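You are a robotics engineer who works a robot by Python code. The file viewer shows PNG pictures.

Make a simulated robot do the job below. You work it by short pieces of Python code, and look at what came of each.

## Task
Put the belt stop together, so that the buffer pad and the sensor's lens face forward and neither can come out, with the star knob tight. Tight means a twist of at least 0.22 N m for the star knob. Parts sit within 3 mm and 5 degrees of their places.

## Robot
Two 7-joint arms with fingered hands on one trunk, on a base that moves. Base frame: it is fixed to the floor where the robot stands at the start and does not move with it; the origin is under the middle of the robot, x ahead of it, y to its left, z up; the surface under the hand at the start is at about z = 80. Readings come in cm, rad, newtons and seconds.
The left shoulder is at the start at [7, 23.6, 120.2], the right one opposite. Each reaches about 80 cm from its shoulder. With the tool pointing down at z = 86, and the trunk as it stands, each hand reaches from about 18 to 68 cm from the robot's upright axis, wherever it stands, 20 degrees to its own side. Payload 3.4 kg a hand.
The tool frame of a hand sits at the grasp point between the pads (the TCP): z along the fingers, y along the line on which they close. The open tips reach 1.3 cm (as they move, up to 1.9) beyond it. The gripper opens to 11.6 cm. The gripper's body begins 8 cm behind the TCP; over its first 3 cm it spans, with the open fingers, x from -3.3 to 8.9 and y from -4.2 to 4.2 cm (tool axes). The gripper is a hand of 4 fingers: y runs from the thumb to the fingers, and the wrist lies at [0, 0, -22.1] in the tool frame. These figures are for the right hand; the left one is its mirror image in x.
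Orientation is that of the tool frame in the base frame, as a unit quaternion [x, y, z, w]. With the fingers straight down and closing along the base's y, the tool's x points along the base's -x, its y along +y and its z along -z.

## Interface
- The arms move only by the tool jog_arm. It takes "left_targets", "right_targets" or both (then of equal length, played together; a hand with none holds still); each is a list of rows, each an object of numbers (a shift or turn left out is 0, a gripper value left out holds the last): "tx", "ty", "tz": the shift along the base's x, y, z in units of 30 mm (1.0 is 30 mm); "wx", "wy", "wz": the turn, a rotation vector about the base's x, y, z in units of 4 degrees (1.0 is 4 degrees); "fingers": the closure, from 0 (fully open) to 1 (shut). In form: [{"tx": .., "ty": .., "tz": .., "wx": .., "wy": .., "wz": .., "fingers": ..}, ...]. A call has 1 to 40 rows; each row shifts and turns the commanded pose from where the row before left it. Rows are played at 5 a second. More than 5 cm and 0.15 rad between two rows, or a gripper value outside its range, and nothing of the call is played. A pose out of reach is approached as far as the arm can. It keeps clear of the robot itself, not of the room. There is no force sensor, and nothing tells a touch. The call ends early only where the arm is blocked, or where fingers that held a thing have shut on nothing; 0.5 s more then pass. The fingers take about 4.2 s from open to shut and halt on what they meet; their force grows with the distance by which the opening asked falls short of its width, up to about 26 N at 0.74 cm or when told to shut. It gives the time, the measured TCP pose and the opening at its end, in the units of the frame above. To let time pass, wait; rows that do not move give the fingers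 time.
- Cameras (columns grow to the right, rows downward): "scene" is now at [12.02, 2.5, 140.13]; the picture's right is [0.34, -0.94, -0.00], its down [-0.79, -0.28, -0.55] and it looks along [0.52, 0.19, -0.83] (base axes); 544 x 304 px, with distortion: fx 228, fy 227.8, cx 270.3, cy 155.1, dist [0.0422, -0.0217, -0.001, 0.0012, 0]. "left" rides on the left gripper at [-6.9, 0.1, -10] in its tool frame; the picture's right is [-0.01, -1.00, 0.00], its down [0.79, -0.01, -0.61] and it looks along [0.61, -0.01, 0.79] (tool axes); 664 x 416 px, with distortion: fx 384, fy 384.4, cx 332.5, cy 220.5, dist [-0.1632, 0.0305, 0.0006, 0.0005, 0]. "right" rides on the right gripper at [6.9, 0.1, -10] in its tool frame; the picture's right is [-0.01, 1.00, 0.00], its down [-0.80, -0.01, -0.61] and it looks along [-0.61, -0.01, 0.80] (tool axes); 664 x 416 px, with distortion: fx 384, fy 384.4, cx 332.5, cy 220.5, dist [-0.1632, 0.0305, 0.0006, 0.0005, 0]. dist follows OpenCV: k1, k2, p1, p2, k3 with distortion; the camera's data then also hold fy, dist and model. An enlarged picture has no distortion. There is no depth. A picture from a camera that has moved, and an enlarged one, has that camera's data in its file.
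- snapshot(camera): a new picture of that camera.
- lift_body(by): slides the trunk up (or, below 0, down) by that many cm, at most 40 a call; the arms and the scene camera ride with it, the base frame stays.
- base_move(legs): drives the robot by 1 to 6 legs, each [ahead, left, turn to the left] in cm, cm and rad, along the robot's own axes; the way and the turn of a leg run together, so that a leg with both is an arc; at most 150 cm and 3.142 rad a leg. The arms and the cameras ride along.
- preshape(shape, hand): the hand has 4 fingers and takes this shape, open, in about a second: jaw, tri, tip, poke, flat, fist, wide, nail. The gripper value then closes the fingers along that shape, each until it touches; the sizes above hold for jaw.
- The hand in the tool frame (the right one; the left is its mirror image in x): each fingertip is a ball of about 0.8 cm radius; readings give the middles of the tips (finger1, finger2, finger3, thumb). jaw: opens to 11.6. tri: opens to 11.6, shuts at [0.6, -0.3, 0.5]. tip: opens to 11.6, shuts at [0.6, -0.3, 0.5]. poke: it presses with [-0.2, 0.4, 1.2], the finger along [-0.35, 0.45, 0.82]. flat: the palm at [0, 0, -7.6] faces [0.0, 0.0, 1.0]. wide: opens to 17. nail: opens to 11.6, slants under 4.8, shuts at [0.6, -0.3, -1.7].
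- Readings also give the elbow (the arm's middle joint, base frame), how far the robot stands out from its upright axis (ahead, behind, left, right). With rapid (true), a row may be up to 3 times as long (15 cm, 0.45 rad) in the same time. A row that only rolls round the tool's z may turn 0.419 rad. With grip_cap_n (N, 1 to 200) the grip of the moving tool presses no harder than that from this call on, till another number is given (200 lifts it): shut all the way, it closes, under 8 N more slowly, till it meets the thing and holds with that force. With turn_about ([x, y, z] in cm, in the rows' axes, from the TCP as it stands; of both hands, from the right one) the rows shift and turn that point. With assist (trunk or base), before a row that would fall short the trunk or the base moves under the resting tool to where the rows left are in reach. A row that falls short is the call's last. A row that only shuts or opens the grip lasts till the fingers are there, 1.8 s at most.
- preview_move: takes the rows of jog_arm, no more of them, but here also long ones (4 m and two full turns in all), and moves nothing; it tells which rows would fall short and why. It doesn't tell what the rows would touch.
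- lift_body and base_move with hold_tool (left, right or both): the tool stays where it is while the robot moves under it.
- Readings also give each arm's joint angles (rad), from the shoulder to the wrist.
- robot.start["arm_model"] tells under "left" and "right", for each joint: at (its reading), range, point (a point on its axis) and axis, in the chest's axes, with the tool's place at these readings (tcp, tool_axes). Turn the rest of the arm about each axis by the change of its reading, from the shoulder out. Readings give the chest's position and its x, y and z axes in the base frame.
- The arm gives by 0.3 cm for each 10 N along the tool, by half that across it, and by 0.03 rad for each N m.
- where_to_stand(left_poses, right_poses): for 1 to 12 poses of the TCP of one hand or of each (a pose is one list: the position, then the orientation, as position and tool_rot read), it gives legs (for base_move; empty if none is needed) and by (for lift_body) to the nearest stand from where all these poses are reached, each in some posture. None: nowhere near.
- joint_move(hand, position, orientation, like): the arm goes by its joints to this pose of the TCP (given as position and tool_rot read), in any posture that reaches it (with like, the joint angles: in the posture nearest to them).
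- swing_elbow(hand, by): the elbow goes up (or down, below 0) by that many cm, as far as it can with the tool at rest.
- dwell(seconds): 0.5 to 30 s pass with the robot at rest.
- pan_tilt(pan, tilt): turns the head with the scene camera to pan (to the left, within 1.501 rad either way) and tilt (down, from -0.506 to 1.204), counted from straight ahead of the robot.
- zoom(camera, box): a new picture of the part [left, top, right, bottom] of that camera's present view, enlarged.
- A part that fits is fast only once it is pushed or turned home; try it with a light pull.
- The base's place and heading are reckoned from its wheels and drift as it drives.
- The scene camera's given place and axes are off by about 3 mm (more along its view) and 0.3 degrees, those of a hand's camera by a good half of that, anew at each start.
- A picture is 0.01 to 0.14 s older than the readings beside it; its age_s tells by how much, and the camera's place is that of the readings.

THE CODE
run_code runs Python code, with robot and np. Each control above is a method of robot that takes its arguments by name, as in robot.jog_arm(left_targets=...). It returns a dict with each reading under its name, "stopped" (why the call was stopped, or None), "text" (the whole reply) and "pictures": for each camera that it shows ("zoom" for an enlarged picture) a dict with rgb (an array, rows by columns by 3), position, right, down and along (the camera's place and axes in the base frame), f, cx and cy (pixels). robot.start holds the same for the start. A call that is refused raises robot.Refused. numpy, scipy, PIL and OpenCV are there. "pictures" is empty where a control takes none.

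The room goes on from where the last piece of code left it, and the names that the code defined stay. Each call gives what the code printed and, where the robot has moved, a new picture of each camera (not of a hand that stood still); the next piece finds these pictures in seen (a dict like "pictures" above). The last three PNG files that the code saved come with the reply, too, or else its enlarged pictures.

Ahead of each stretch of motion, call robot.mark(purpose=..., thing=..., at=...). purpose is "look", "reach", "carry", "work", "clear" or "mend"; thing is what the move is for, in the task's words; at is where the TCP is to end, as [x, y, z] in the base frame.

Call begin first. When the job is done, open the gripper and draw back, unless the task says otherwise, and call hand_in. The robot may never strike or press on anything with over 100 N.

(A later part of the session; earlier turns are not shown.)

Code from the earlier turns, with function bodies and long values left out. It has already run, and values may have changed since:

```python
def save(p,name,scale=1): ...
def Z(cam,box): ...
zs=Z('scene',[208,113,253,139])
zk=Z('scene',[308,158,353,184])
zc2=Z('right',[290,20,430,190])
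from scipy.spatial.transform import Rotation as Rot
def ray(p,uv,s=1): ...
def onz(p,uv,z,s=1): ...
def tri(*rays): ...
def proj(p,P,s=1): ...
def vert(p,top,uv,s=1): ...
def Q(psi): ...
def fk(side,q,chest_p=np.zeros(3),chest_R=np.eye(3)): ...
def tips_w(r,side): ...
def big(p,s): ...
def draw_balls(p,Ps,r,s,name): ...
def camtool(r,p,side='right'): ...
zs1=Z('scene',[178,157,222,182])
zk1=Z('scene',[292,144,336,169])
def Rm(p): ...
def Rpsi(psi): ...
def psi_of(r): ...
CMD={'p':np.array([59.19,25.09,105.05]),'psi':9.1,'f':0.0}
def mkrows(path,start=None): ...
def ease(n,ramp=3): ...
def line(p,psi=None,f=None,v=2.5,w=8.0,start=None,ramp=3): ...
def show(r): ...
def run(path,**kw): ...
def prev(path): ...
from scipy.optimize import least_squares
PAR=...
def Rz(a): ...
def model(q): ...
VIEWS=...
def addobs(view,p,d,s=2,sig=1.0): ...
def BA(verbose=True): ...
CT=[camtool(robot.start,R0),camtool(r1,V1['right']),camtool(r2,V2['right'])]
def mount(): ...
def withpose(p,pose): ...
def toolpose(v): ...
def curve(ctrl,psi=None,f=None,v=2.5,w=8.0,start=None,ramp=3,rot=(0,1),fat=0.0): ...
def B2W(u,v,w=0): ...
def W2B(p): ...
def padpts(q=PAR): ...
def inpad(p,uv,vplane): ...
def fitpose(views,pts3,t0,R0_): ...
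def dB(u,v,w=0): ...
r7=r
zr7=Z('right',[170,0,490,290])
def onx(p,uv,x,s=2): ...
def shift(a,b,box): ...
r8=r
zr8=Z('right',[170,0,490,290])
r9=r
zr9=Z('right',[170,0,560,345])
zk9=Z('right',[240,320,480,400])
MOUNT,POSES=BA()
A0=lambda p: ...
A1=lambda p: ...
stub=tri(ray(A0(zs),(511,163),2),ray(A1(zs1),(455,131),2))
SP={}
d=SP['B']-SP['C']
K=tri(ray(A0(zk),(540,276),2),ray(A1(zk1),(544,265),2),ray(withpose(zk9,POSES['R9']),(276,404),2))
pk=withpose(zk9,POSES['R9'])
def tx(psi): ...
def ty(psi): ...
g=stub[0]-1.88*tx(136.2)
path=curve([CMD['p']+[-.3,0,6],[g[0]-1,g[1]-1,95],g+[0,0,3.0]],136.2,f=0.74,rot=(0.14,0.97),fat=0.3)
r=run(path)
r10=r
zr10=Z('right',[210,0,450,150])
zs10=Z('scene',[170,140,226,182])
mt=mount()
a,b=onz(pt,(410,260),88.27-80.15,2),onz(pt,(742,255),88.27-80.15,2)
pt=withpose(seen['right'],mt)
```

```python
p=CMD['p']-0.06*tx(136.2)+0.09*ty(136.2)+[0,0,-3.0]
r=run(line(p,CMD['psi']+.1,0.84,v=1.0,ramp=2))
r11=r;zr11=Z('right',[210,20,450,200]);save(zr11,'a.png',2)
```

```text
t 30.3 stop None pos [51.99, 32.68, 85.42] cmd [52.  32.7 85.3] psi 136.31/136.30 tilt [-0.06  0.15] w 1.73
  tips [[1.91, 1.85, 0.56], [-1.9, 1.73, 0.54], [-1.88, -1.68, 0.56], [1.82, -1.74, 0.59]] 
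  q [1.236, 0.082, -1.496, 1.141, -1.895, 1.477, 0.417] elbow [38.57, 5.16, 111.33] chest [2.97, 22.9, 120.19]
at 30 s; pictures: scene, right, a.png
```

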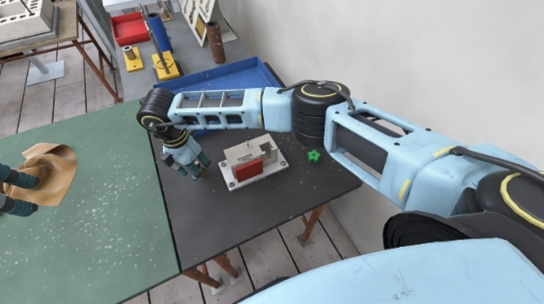

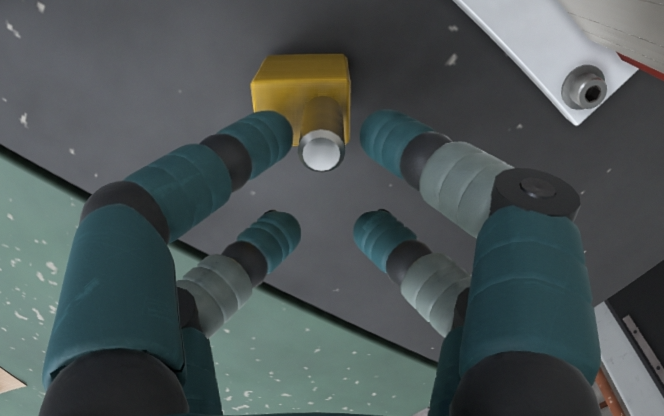

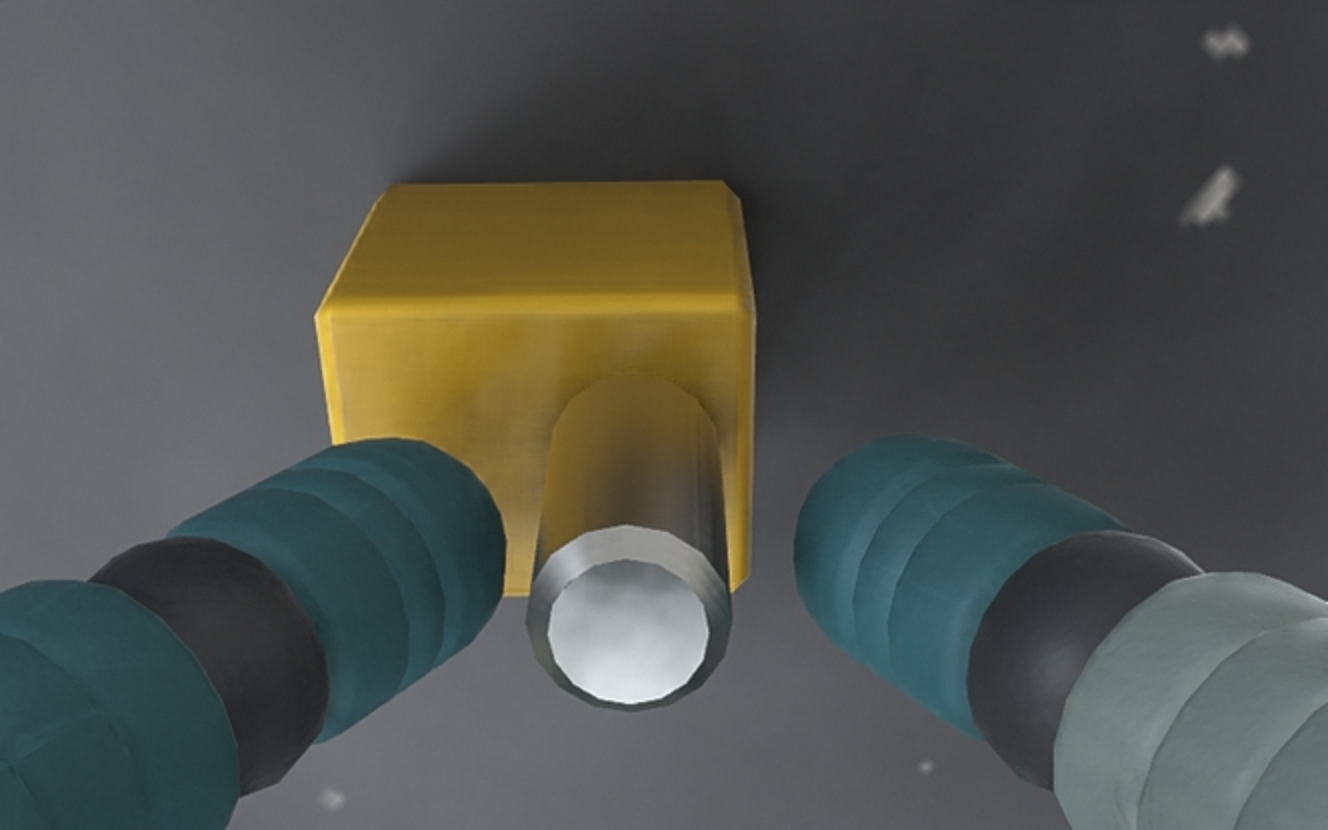

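```python
pt=withpose(zr11,mt)
a,b=onz(pt,(314,317),2.05,2),onz(pt,(755,313),2.05,2);print(a,b,b[1]-a[1])
s_=onz(pt,(629,632),85.35-86.19,2);print(s_,onz(pt,(505,552),.56,2),onz(pt,(794,548),.56,2))
p=CMD['p']+np.clip(s_[0]-1.8,-.1,.1)*tx(136.2)+s_[1]*.8*ty(136.2)
r=run([(p,CMD['psi'],None),(p,CMD['psi'],1.0),(p,CMD['psi'],None)],grip_cap_n=12)
r12=r;zr12=Z('right',[210,20,450,200]);save(zr12,'a.png',2)
```

```text
[ 2.9  -2.4   2.05] [2.89 0.82 2.05] 3.219458617891454
[ 1.83 -0.08 -0.84] [ 1.73 -0.97  0.56] [1.74 1.05 0.56]
t 32.1 stop None pos [52.16, 32.74, 85.39] cmd [52.06 32.72 85.3 ] psi 136.31/136.30 tilt [-0.02  0.26] w 0.53
  tips [[1.94, 1.29, 0.52], [-1.89, 0.65, 0.3], [-1.91, -0.57, 0.43], [1.96, -1.08, 0.38]] 
  q [1.237, 0.08, -1.496, 1.138, -1.895, 1.475, 0.414] elbow [38.97, 5.19, 111.56] chest [3.0, 22.9, 120.19]
at 32 s; pictures: scene, right, a.png
```

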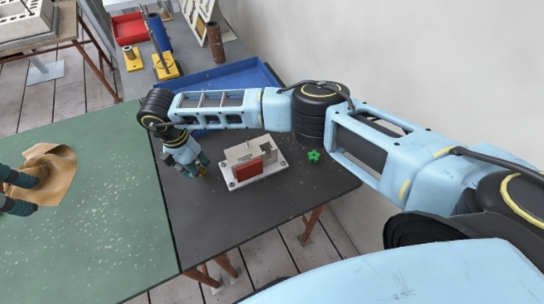

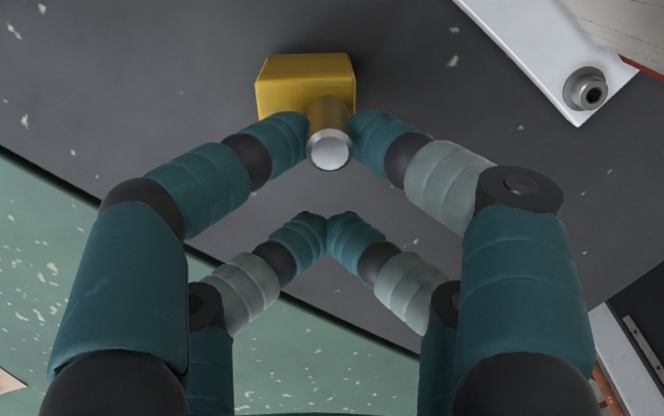

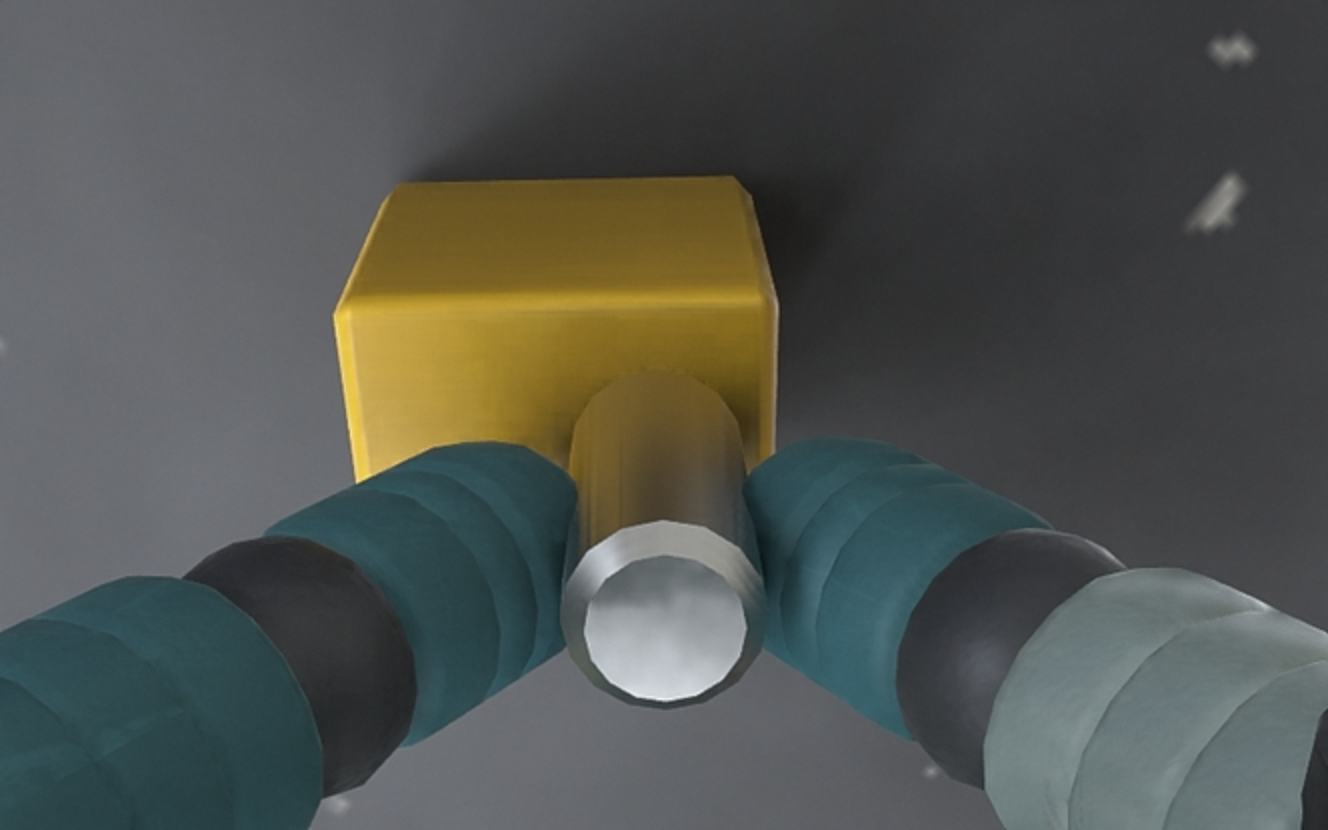

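```python
psiS=189.06+0.5
tg=B2W(1.97,-4.89,6.2)-1.85*tx(psiS)-0.0*ty(psiS)
robot.mark(purpose='carry',thing='sensor',at=(tg-[0,0,4.3]).round(2).tolist())
r=run(line(CMD['p']+[0,0,1.2],v=0.6,ramp=2))
z=Z('right',[210,20,450,200]);sh,mx=shift(zr12,z,(160,80,395,180));print(sh,mx)
if np.abs(sh).max()<=8 and mx>0.8 and not r['stopped']:
    path=curve([CMD['p']+[0,0,11],[50,26,99],tg+[0,0,3],tg],psiS,rot=(0.05,0.85),v=2.8)
    ok=True
    for p,ps,_ in path:
        cs=W2B(p+Rpsi(ps).apply([[3.1,1,5.4],[3.1,-2.4,5.4],[.6,1,5.4],[.6,-2.4,5.4]]))
        if cs[:,1].min()<9 and cs[:,2].min()<0.7: ok=False
        if np.linalg.norm(cs.mean(0)[:2]-[4.19,.49])<3.4 and cs[:,2].min()<2.8: ok=False
    print(ok,len(path))
    if ok: r=run(path)
r13=r;zr13=Z('right',[210,20,450,200]);zr13b=Z('right',[0,0,560,300]);zs13=Z('scene',[225,120,295,170])
save(zr13,'a.png',2);save(zr13b,'b.png',2);save(zs13,'c.png',2)
```

```text
t 33.4 stop None pos [52.19, 32.84, 86.58] cmd [52.06 32.72 86.5 ] psi 136.31/136.30 tilt [-0.06  0.15] w 0.53
  tips [[1.94, 1.29, 0.52], [-1.89, 0.65, 0.3], [-1.91, -0.57, 0.43], [1.9, -1.09, 0.49]] 
  q [1.255, 0.089, -1.485, 1.157, -1.885, 1.496, 0.421] elbow [39.08, 5.03, 112.25] chest [3.01, 22.9, 120.19]
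[0 0] 0.9658761024475098
True 15
t 37.5 stop None pos [50.03, 10.62, 94.43] cmd [50.15 10.73 94.27] psi 189.29/189.56 tilt [-0.12  0.1 ] w 0.59
  tips [[1.88, 1.33, 0.42], [-1.89, 0.65, 0.3], [-1.87, -0.62, 0.29], [1.94, -1.13, 0.39]] 
  q [1.316, 0.899, -1.388, 1.915, -1.73, 1.607, -0.576] elbow [35.3, -16.14, 116.09] chest [2.92, 22.57, 120.35]
at 37 s; pictures: scene, right, a.png, b.png, c.png
```

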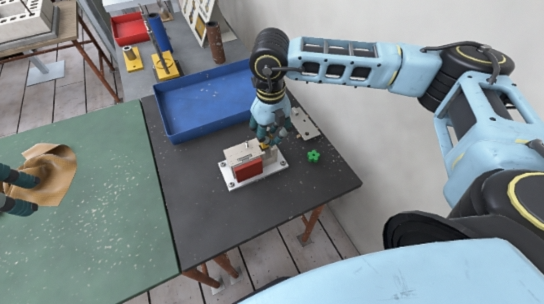

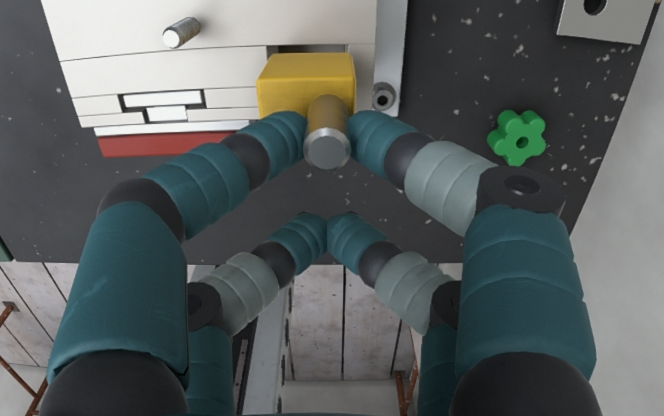

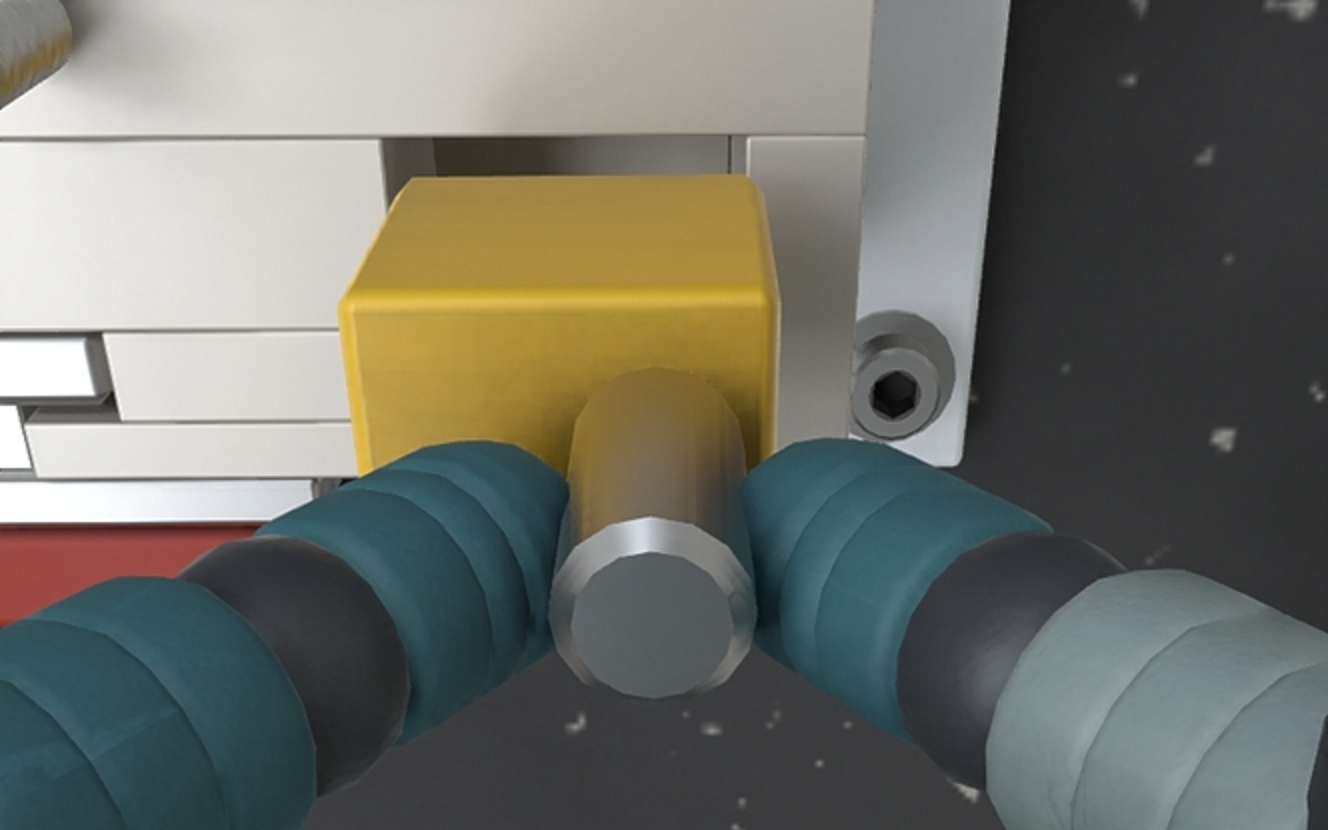

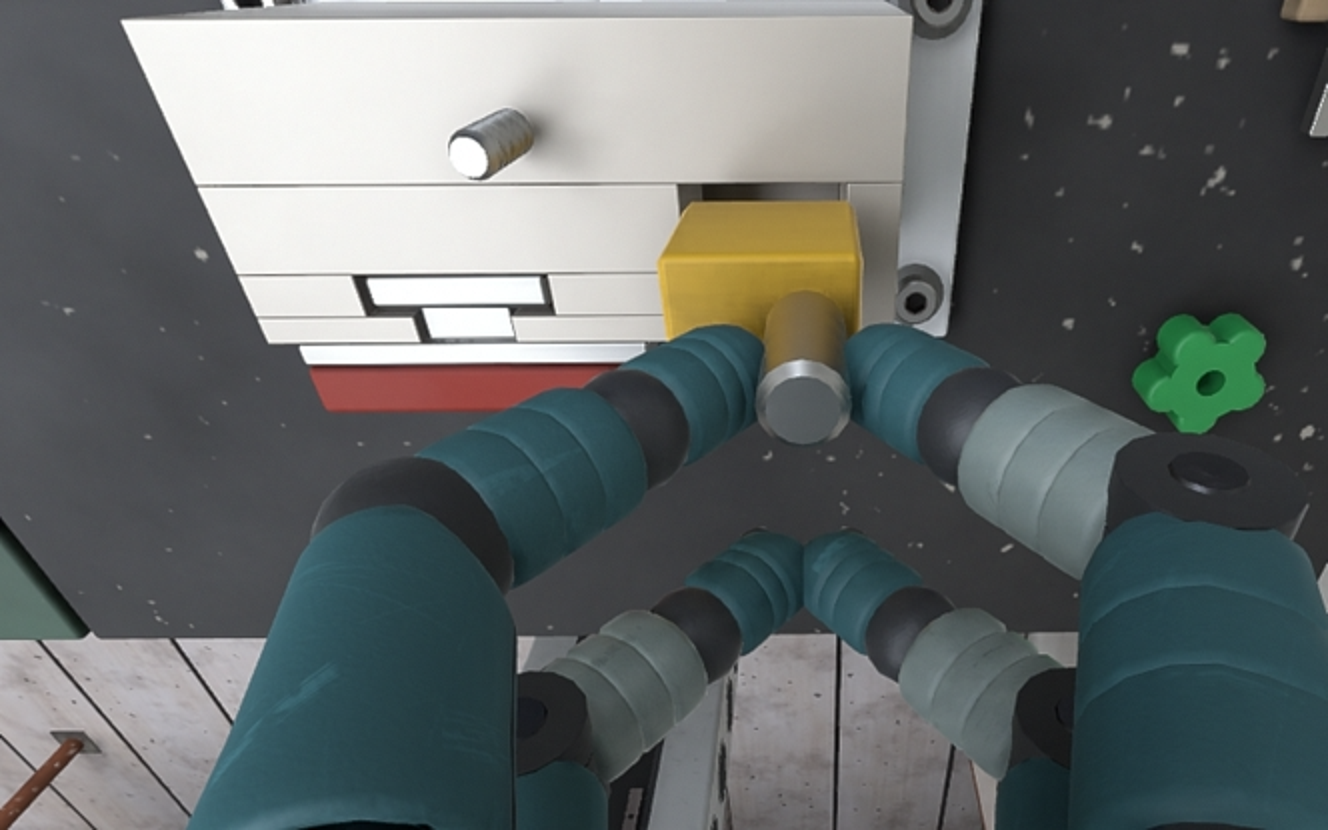

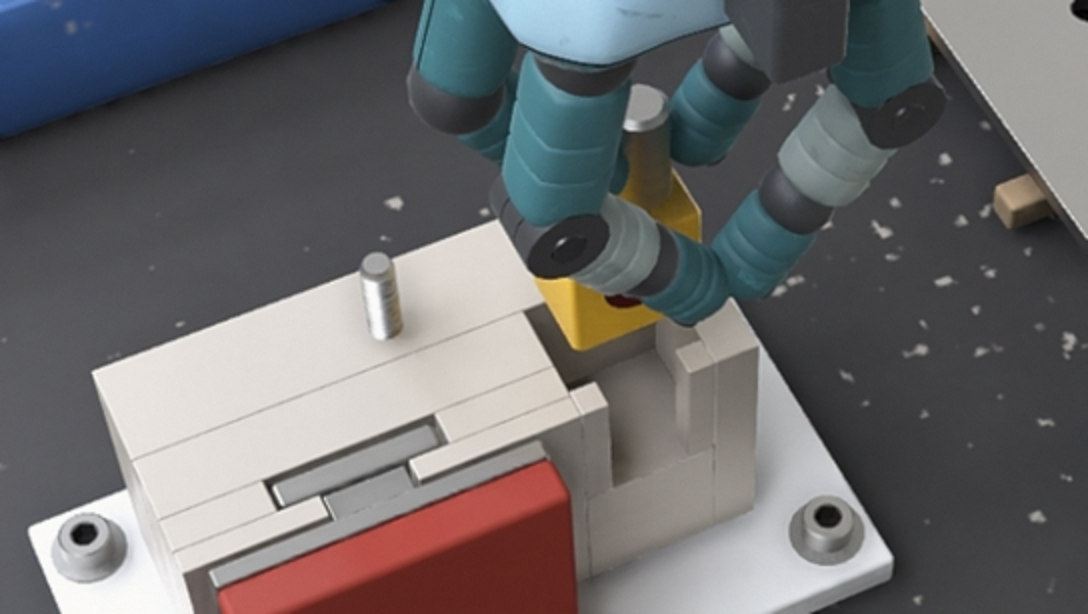

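```python
VIEWS['R13']=('right',zr13,False)
for rr,zz in ((r11,zr11),(r12,zr12),(r13,zr13)): CT.append(camtool(rr,zz))
addobs('R13',zr13,dict(pockBL=(380,138),pockBR=(748,135.5),seamR=(866,135.5),TbR=(103,332),TfR=(120,420),neckRb=(25,422),neckRf=(37,478)))
addobs('R13',zr13b,dict(BL=(122,20),BR=(912,15),seamL=(197,186),FL=(268,343),TbL=(352,275),TfL=(365,316),neckLb=(413,316),stud=(468.5,158)))
MOUNT,POSES=BA();mt=mount();print(mt[0])
def atpose(p,v): return withpose(p,POSES[v])
# sensor model (origin: centre of bottom; a = back, b = left)
SM={'b0L':(1.2,1.47,.13),'b0R':(1.2,-1.47,.13),'tL':(1.07,1.61,3.28),'tR':(1.07,-1.61,3.28),'top':(0,-.71,6.17),'tL_':(0,-.71+.47,6.17),'tR_':(0,-.71-.47,6.17),'f0L':(-1.13,1.5,.05),'fL':(-1.05,1.61,3.28),'fR':(-1.05,-1.61,3.28)}
Rst=np.diag([1.,-1,-1])
print(fitpose([(withpose(zr10,mt),dict(b0L=(410,260),b0R=(742,255),tL=(350,375),tR=(774,368),top=(657,657),fL=(378,643),fR=(771,636),tL_=(581,657),tR_=(733,656)))],SM,[1.75,-.6,8.2],Rst)[0])
print(fitpose([(withpose(zr11,mt),dict(b0L=(392,184),b0R=(724,180),tL=(314,317),tR=(755,313),top=(629,632),tL_=(549,632),tR_=(709,631),fR=(749,577)))],SM,[1.75,-.6,5.3],Rst)[0])
ts,Rs=fitpose([(atpose(zr13,'R13'),dict(b0L=(412,177),b0R=(746,174),tL=(339,306),tR=(780,303),top=(653.5,624),tL_=(573,624),tR_=(734,623)))],SM,B2W(1.97,-4.19,1),Rz(PAR['bth']))
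print(W2B(ts),W2B(ts+Rs@SM['top']))
ps=atpose(zs13,'S1');W=model(PAR);print(proj(ps,[ts+Rs@SM['top'],ts+Rs@SM['f0L'],W['pockBL'],W['stud'],W['FR']],2))
tt,Rt=toolpose('R13');print('tcp',tt,W2B(tt),psi_of({'right_tool_rot':Rot.from_matrix(Rt).as_quat()}))
zk13=Z('right',[460,95,572,180]);save(zk13,'a.png',2)
```

```text
bx=49.22(0.03) by=15.57(0.03) bz=88.12(0.18) bth=9.07(0.13) L=6.97(0.02) D=5.96(0.02) H=6.92(0.03) ul=0.59(0.01) ut=1.49(0.01) uw=0.70(0.01) up=3.24(0.01) vT=2.50(0.01) hT=2.07(0.01) hN=1.08(0.01) vP=-4.19(0.02) hP=1.68(0.01) hW=1.01(0.01) dP=3.46(0.03) su=4.18(0.02) sv=0.49(0.02) sh=2.42(0.03) cx=62.46(0.07) cy=-4.11(0.07) cz=81.69(0.19) cth=9.06(0.15) cL=6.97(0.02) cD=2.99(0.01) c1a=0.50(0.02) c1b=-1.21(0.03) c2a=-4.89(0.03) c2b=0.99(0.03) px=39.71(0.04) py=12.35(0.03) pz=87.01(0.18) pth=32.23(0.15) pst=0.51(0.01) pT0=-0.69(0.01) pT1=-1.36(0.01) pTh=1.85(0.01) pNh=0.96(0.01) pNz=-0.21(0.02) pW=3.90(0.01) pTz=-0.02(0.02)
scene [0.23 0.02 0.29] [-0.14 -0.3   0.13]
right [0.18 0.1  0.11] [-0.16  0.23  0.11]
odo [-0.01  0.2 ] -0.03763994122532863
rms 0.46228719742744856 prior [ 0.9  0.1  0.7 -0.5 -1.   0.5  1.2  0.7  0.5 -0.9  1.4  0.7 -0.   0.5
 -0.1  0.1  0.2 -0.2 -0.1 -0.6  0.5 -0.1 -0.1  0.8 -0.3  0.4  0.1 -0.2
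 -0.3  0.1 -0.   0.3 -0.3 -0.4 -0.2 -0.4  0.5  0.3  0.3 -0.1  0.2 -0.7
  0.   0.3 -0.1 -1.   1.4 -0.2 -0.8  0.1 -0.2 -1.3 -0.3  0.4 -0.6 -0.
 -0.6  1.2 -0.3  1.3 -0.  -0.7  0.5  1.8 -0.6 -1.2  0.8  0.3  0.3]
[(('S0', 'TFL'), array([ 0.2, -1.7]))]
[  6.7    0.22 -10.15]
rms 2.171520967613032 rot [ 0.1   0.26 -0.26]
[ 1.75 -0.63  8.26]
rms 2.193799324397724 rot [-0.01  0.25 -0.02]
[ 1.84 -0.78  5.34]
rms 2.1871300847426434 rot [-0.6  -0.24  0.27]
[ 1.95 -4.38  0.94] [ 1.93 -5.02  7.12]
[[645.92 110.63]
 [583.64 357.12]
 [526.13 310.54]
 [380.8  261.98]
 [762.41 344.71]]
tcp [50.04 10.68 94.35] [ 0.03 -4.96  6.23] (np.float64(189.37734451387772), array([-0.2 ,  0.16]))
at 37 s; pictures: a.png
```

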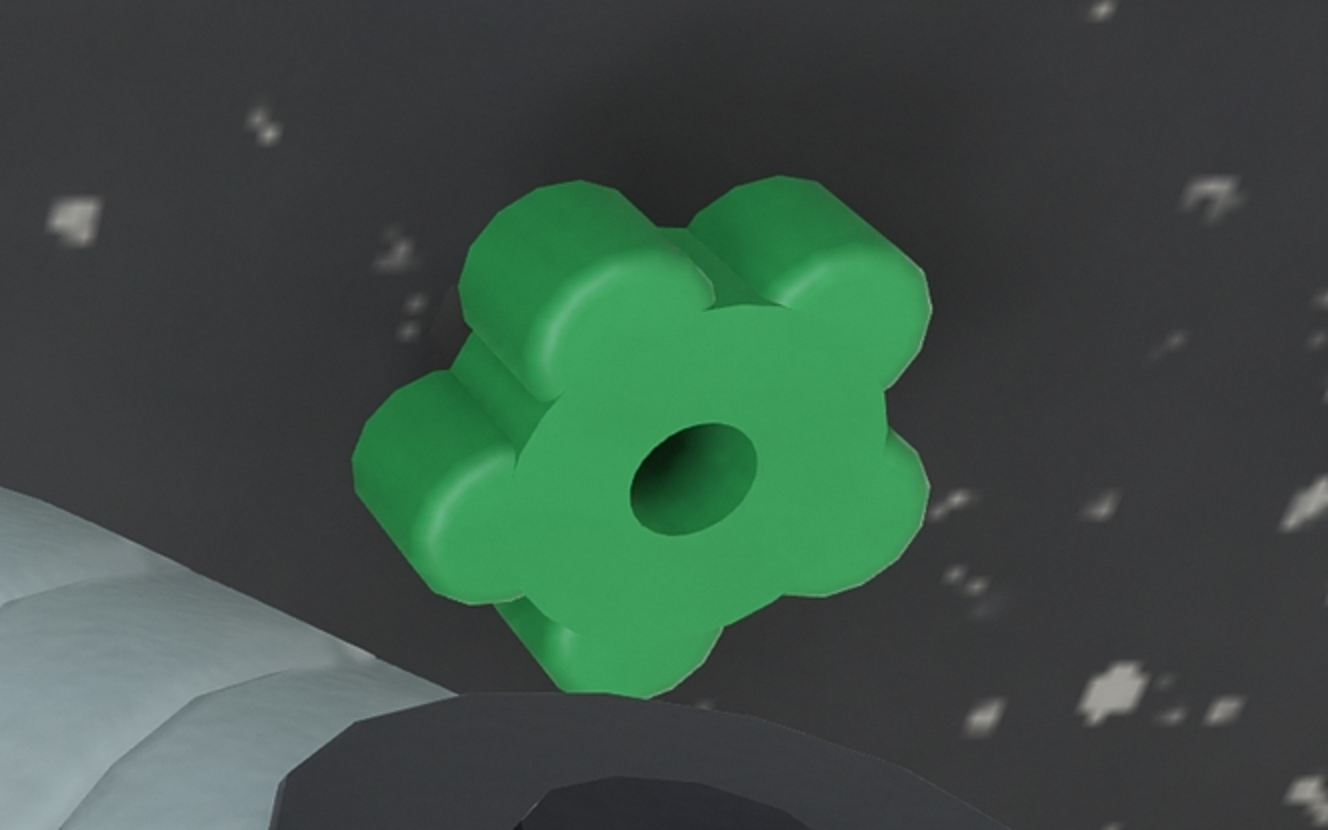

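```python
r=run(line(CMD['p']+dB(.02,.17,-.7),CMD['psi']-.25,v=0.4,ramp=1))
r14=r;zr14=Z('right',[210,20,450,200]);zs14=Z('scene',[240,130,290,165])
save(zr14,'a.png',2);save(zs14,'c.png',2)
```

```text
t 38.3 stop None pos [50.02, 10.84, 93.49] cmd [50.14 10.9  93.57] psi 189.40/189.31 tilt [-0.12  0.1 ] w 0.59
  tips [[1.88, 1.33, 0.42], [-1.89, 0.65, 0.3], [-1.87, -0.62, 0.29], [1.94, -1.13, 0.39]] 
  q [1.304, 0.89, -1.396, 1.904, -1.744, 1.593, -0.578] elbow [35.23, -15.97, 115.42] chest [2.92, 22.57, 120.35]
at 38 s; pictures: scene, right, a.png, c.png
```

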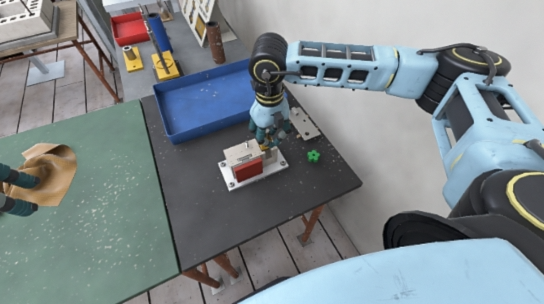

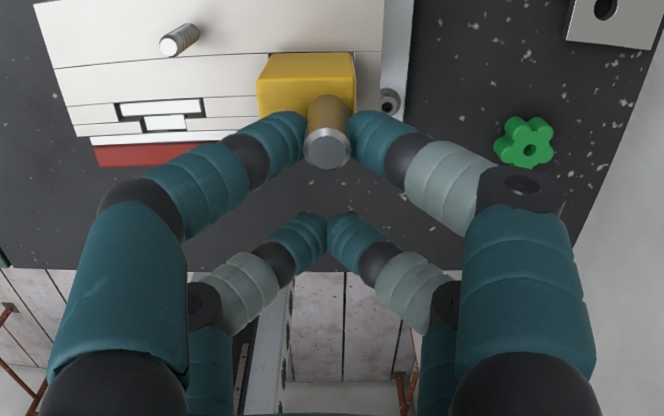

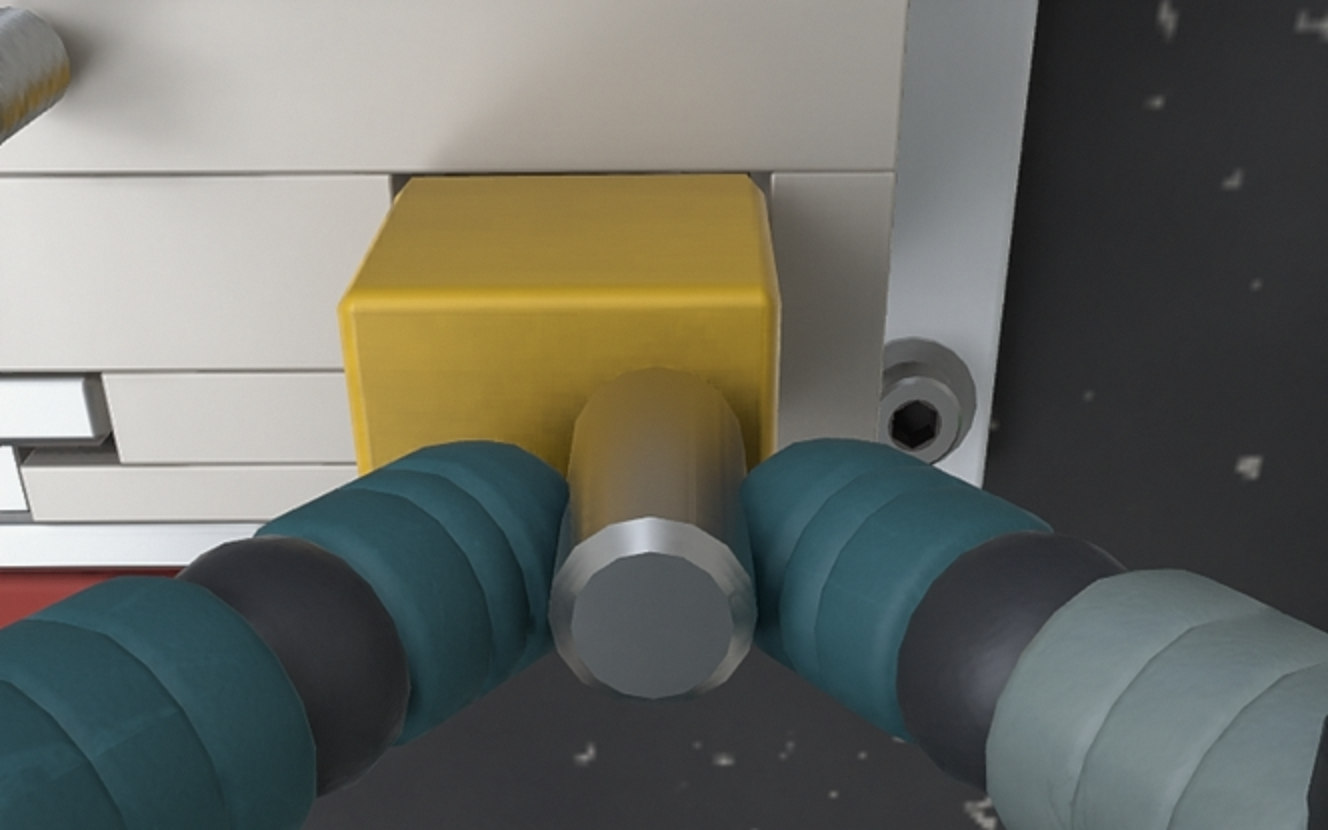

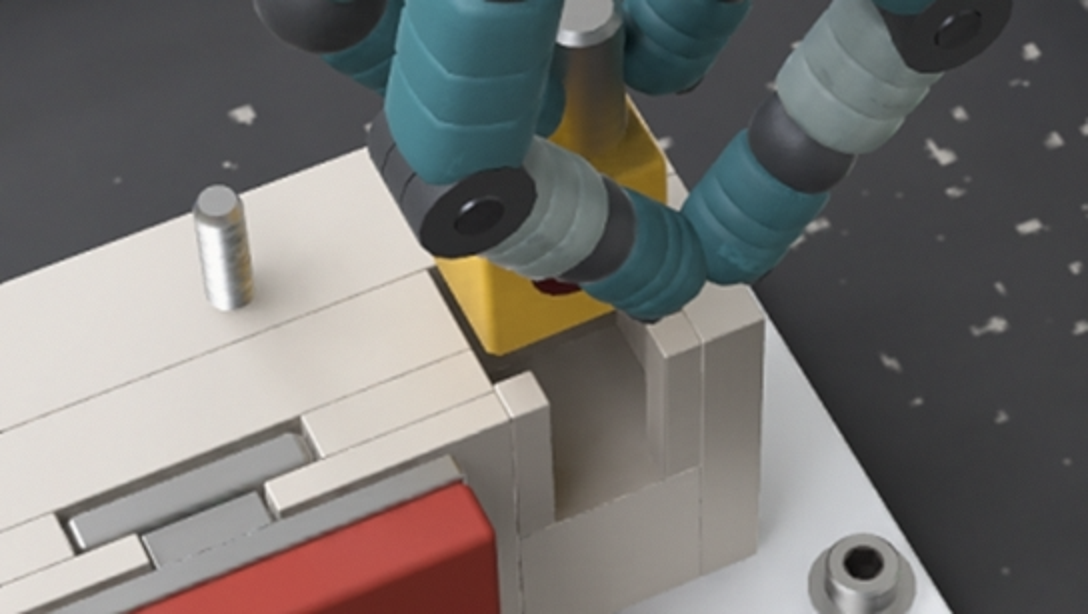

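```python
def locate(p,d,cam,sig=1.5):
    """camera pose from block points, with the reading as prior"""
    W=model(PAR);R0_=Rm(p);t0=p['position']+R0_@MOUNT[cam][:3];R0_=R0_@Rot.from_rotvec(MOUNT[cam][3:]).as_matrix()
    ds=d if isinstance(d,list) else [(p,d)]
    def pose(x): return t0+x[:3],R0_@Rot.from_rotvec(x[3:]).as_matrix()
    def res(x): return np.r_[np.concatenate([(proj(withpose(pp,pose(x)),[W[k] for k in dd],2)-np.array(list(dd.values()))).ravel() for pp,dd in ds])/sig,x/[.08,.08,.08,.002,.002,.002]]
    s=least_squares(res,np.zeros(6));print('locate rms',np.sqrt((s.fun[:-6]**2).mean())*sig,s.fun[-6:]);return pose(s.x)
P14=locate(zr14,dict(pockBL=(390,175),pockBR=(772,172),seamR=(895,171),TbR=(102,372),TfR=(120,464),neckRb=(20,466),neckRf=(33,522)),'right')
S14=locate(zs14,dict(pockBL=(426,268),pockFL=(494,386),FR=(764,321),TbR=(302,417),stud=(219,203),winLb=(533,371),neckRb=(264,484)),'scene')
ts,Rs=fitpose([(withpose(zr14,P14),dict(b0L=(412,177),b0R=(747,174),tL=(339,306),tR=(780,303),top=(653,624),tL_=(572,624),tR_=(733,623))),(withpose(zs14,S14),dict(f0L=(497,354)))],SM,B2W(1.97,-4.19,1),Rz(PAR['bth']))
print(W2B(ts),W2B(ts+Rs@SM['top']),proj(withpose(zs14,S14),ts+Rs@SM['f0L'],2))
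for w in (.2,.3,.4): print(W2B(onz(withpose(zs14,S14),(497,354),PAR['bz']+w,2)),W2B(onz(withpose(zr14,P14),(412,177),PAR['bz']+w+.1,2)))
```

```text
locate rms 0.7805437319952934 [-0.14 -0.79  0.9  -0.17 -0.01  0.54]
locate rms 1.3318561085463632 [ 0.14 -0.12  0.01 -0.03  0.19  0.06]
rms 2.769847502001987 rot [-0.73  0.38  0.35]
[ 2.1  -4.21  0.27] [ 2.15 -4.84  6.45] [[496.94 358.51]]
[ 1.12 -2.78  0.2 ] [ 3.28 -2.74  0.3 ]
[ 1.06 -2.75  0.3 ] [ 3.31 -2.75  0.4 ]
[ 0.99 -2.73  0.4 ] [ 3.33 -2.76  0.5 ]
at 38 s; pictures: none, as the robot has not moved
```

```python
p=CMD['p']+dB(-.14,.01,-.05)
r=run([(p,CMD['psi'],None),(p+[0,0,-.15],CMD['psi'],None),(p+[0,0,-.5],CMD['psi'],None),(p+[0,0,-.85],CMD['psi'],None)])
z=Z('right',[210,20,450,200]);sh,mx=shift(zr14,z,(272,250,382,352));print(sh,mx)
if np.abs(sh).max()<=3 and not r['stopped']:
    r=run(line(CMD['p']+dB(0,-.03,-2.82),v=0.8,ramp=2))
r15=r;zr15=Z('right',[210,20,450,200]);zs15=Z('scene',[240,130,290,165]);print(shift(zr14,zr15,(272,250,382,352)))
save(zr15,'a.png',2);save(zs15,'c.png',2)
```

```text
t 39.5 stop None pos [50.09, 10.92, 92.75] cmd [50.   10.89 92.67] psi 189.29/189.31 tilt [-0.13  0.22] w 0.59
  tips [[1.88, 1.33, 0.42], [-1.89, 0.65, 0.3], [-1.87, -0.62, 0.29], [1.94, -1.13, 0.39]] 
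  q [1.288, 0.89, -1.405, 1.904, -1.761, 1.576, -0.574] elbow [34.81, -15.7, 115.28] chest [2.92, 22.57, 120.35]
[0 0] 0.9982432126998901
t 40.8 stop None pos [50.05, 10.89, 89.78] cmd [50.   10.86 89.85] psi 189.40/189.31 tilt [-0.13  0.22] w 0.59
  tips [[1.88, 1.33, 0.42], [-1.89, 0.65, 0.3], [-1.87, -0.62, 0.29], [1.94, -1.13, 0.39]] 
  q [1.241, 0.883, -1.435, 1.883, -1.81, 1.522, -0.583] elbow [35.02, -15.71, 114.37] chest [2.92, 22.57, 120.35]
(array([0, 0]), 0.9567579627037048)
at 41 s; pictures: scene, right, a.png, c.png
```

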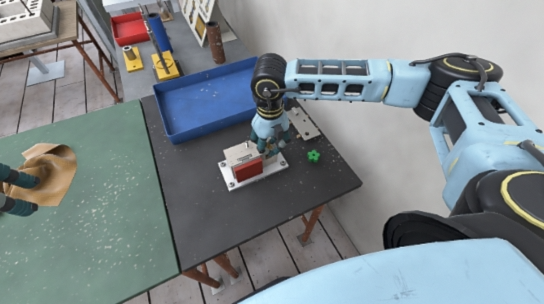

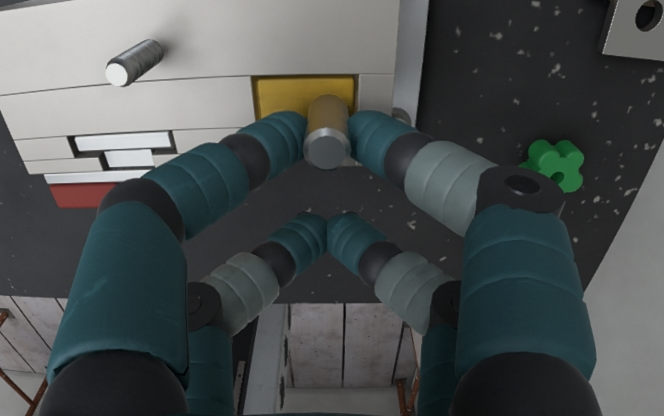

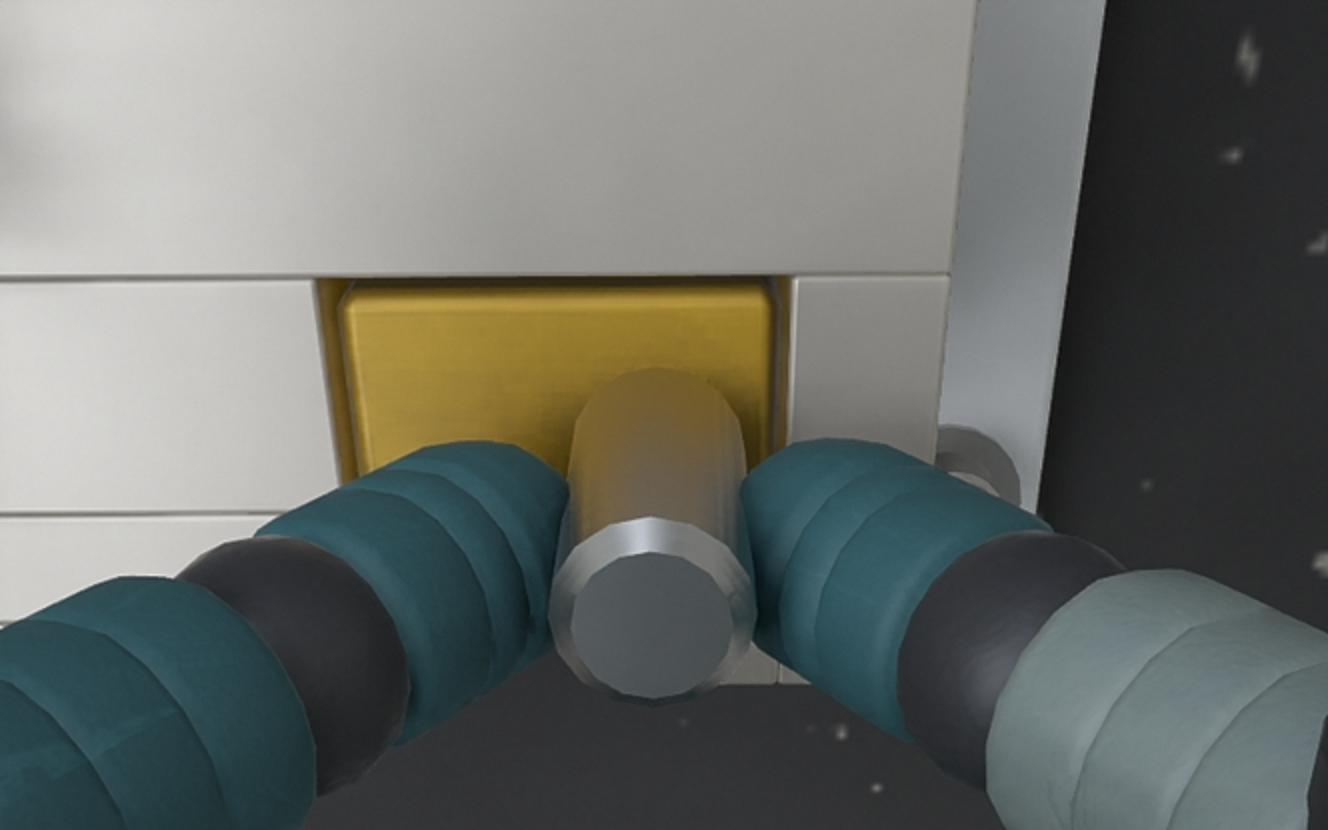

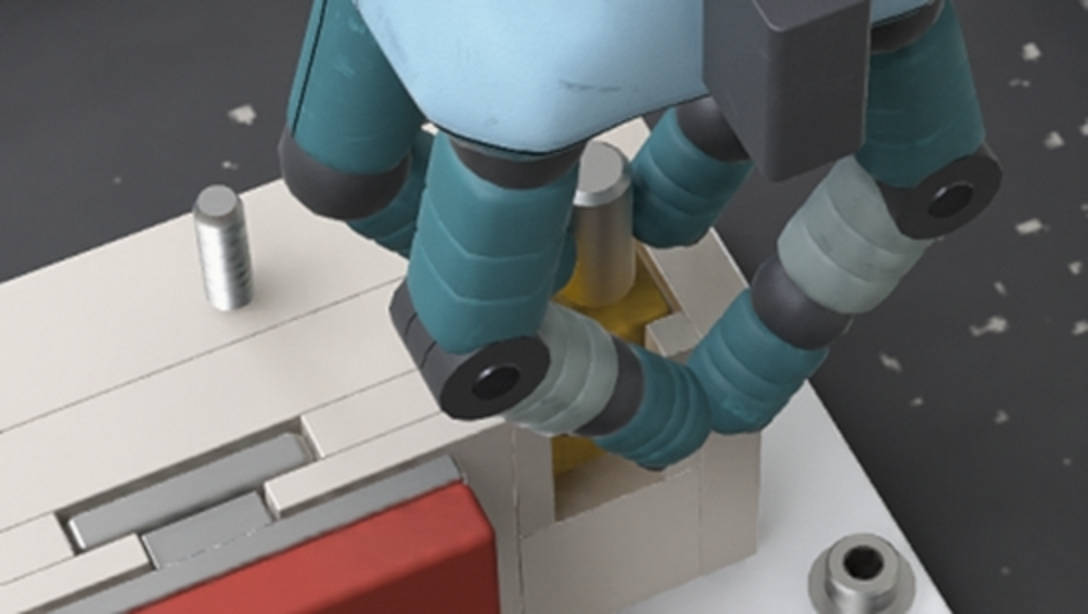

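```python
def W2C(p): return (np.array(p)-[PAR['cx'],PAR['cy'],PAR['cz']])@Rz(PAR['cth'])
def C2W(a,b,w=0): return np.array([PAR['cx'],PAR['cy'],PAR['cz']])+Rz(PAR['cth'])@[a,b,w]
sp=[W2C(onz(atpose(zc2,'R0'),uv,81.1,2)) for uv in [(844,509),(846,556),(464,567),(472,615),(824,180),(826,236)]];print(np.array(sp))
a0=np.mean([s[0] for s in sp[:4]])-0.2;print(a0)
g=C2W(a0,0,0.17)
robot.mark(purpose='clear',thing='sensor',at=(CMD['p']+[0,0,3]).round(2).tolist())
p=CMD['p'].copy()
r=run([(p+[0,0,-.05],CMD['psi'],None),(p+[0,0,-.05],CMD['psi'],0.78)],grip_cap_n=200)
robot.mark(purpose='reach',thing='cover plate',at=g.round(2).tolist())
path=curve([CMD['p']+[0,0,5],CMD['p']+[0,0,7],g+[0,0,11],g+[0,0,3.2]],189.06,f=0.345,fat=0.15,v=2.8)
print(np.array([W2B(x[0]) for x in path[:8]]))
r=run(path)
r16=r;zr16=Z('right',[100,0,560,330]);zs16=Z('scene',[215,128,300,190]);zs16c=Z('scene',[275,95,335,143])
save(zr16,'a.png',2);save(zs16,'b.png',2);save(zs16c,'c.png',2)
```

```text
[[ 1.89  3.98 -0.59]
 [ 2.93  3.96 -0.59]
 [ 1.84 -3.92 -0.59]
 [ 2.94 -3.96 -0.59]
 [-4.5   3.99 -0.59]
 [-3.51  3.96 -0.59]]
2.1992126005491066
t 42.3 stop None pos [50.07, 10.83, 89.9] cmd [50.   10.86 89.8 ] psi 189.40/189.31 tilt [-0.12  0.1 ] w 2.5
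  tips [[1.94, 2.03, 0.49], [-1.8, 2.06, 0.53], [-1.95, -1.94, 0.49], [1.91, -2.11, 0.57]] 
  q [1.241, 0.881, -1.435, 1.881, -1.812, 1.52, -0.581] elbow [35.02, -15.71, 114.37] chest [2.91, 22.57, 120.35]
[[ 0.03 -4.77  2.12]
 [ 0.04 -4.79  2.93]
 [ 0.13 -4.91  4.  ]
 [ 0.36 -5.23  4.87]
 [ 0.76 -5.79  5.54]
 [ 1.38 -6.63  5.97]
 [ 2.2  -7.77  6.18]
 [ 3.23 -9.2   6.14]]
t 46.3 stop None pos [64.68, -3.76, 85.1] cmd [64.63 -3.76 85.06] psi 188.95/189.06 tilt [ 0.12 -0.11] w 7.57
  tips [[1.88, 4.52, 0.48], [-1.91, 4.56, 0.52], [-1.88, -4.6, 0.51], [1.87, -4.57, 0.54]] 
  q [1.216, 0.784, -1.388, 1.052, -1.752, 1.388, -1.304] elbow [36.05, -13.34, 113.5] chest [2.95, 22.54, 120.35]
at 46 s; pictures: scene, right, a.png, b.png, c.png
```

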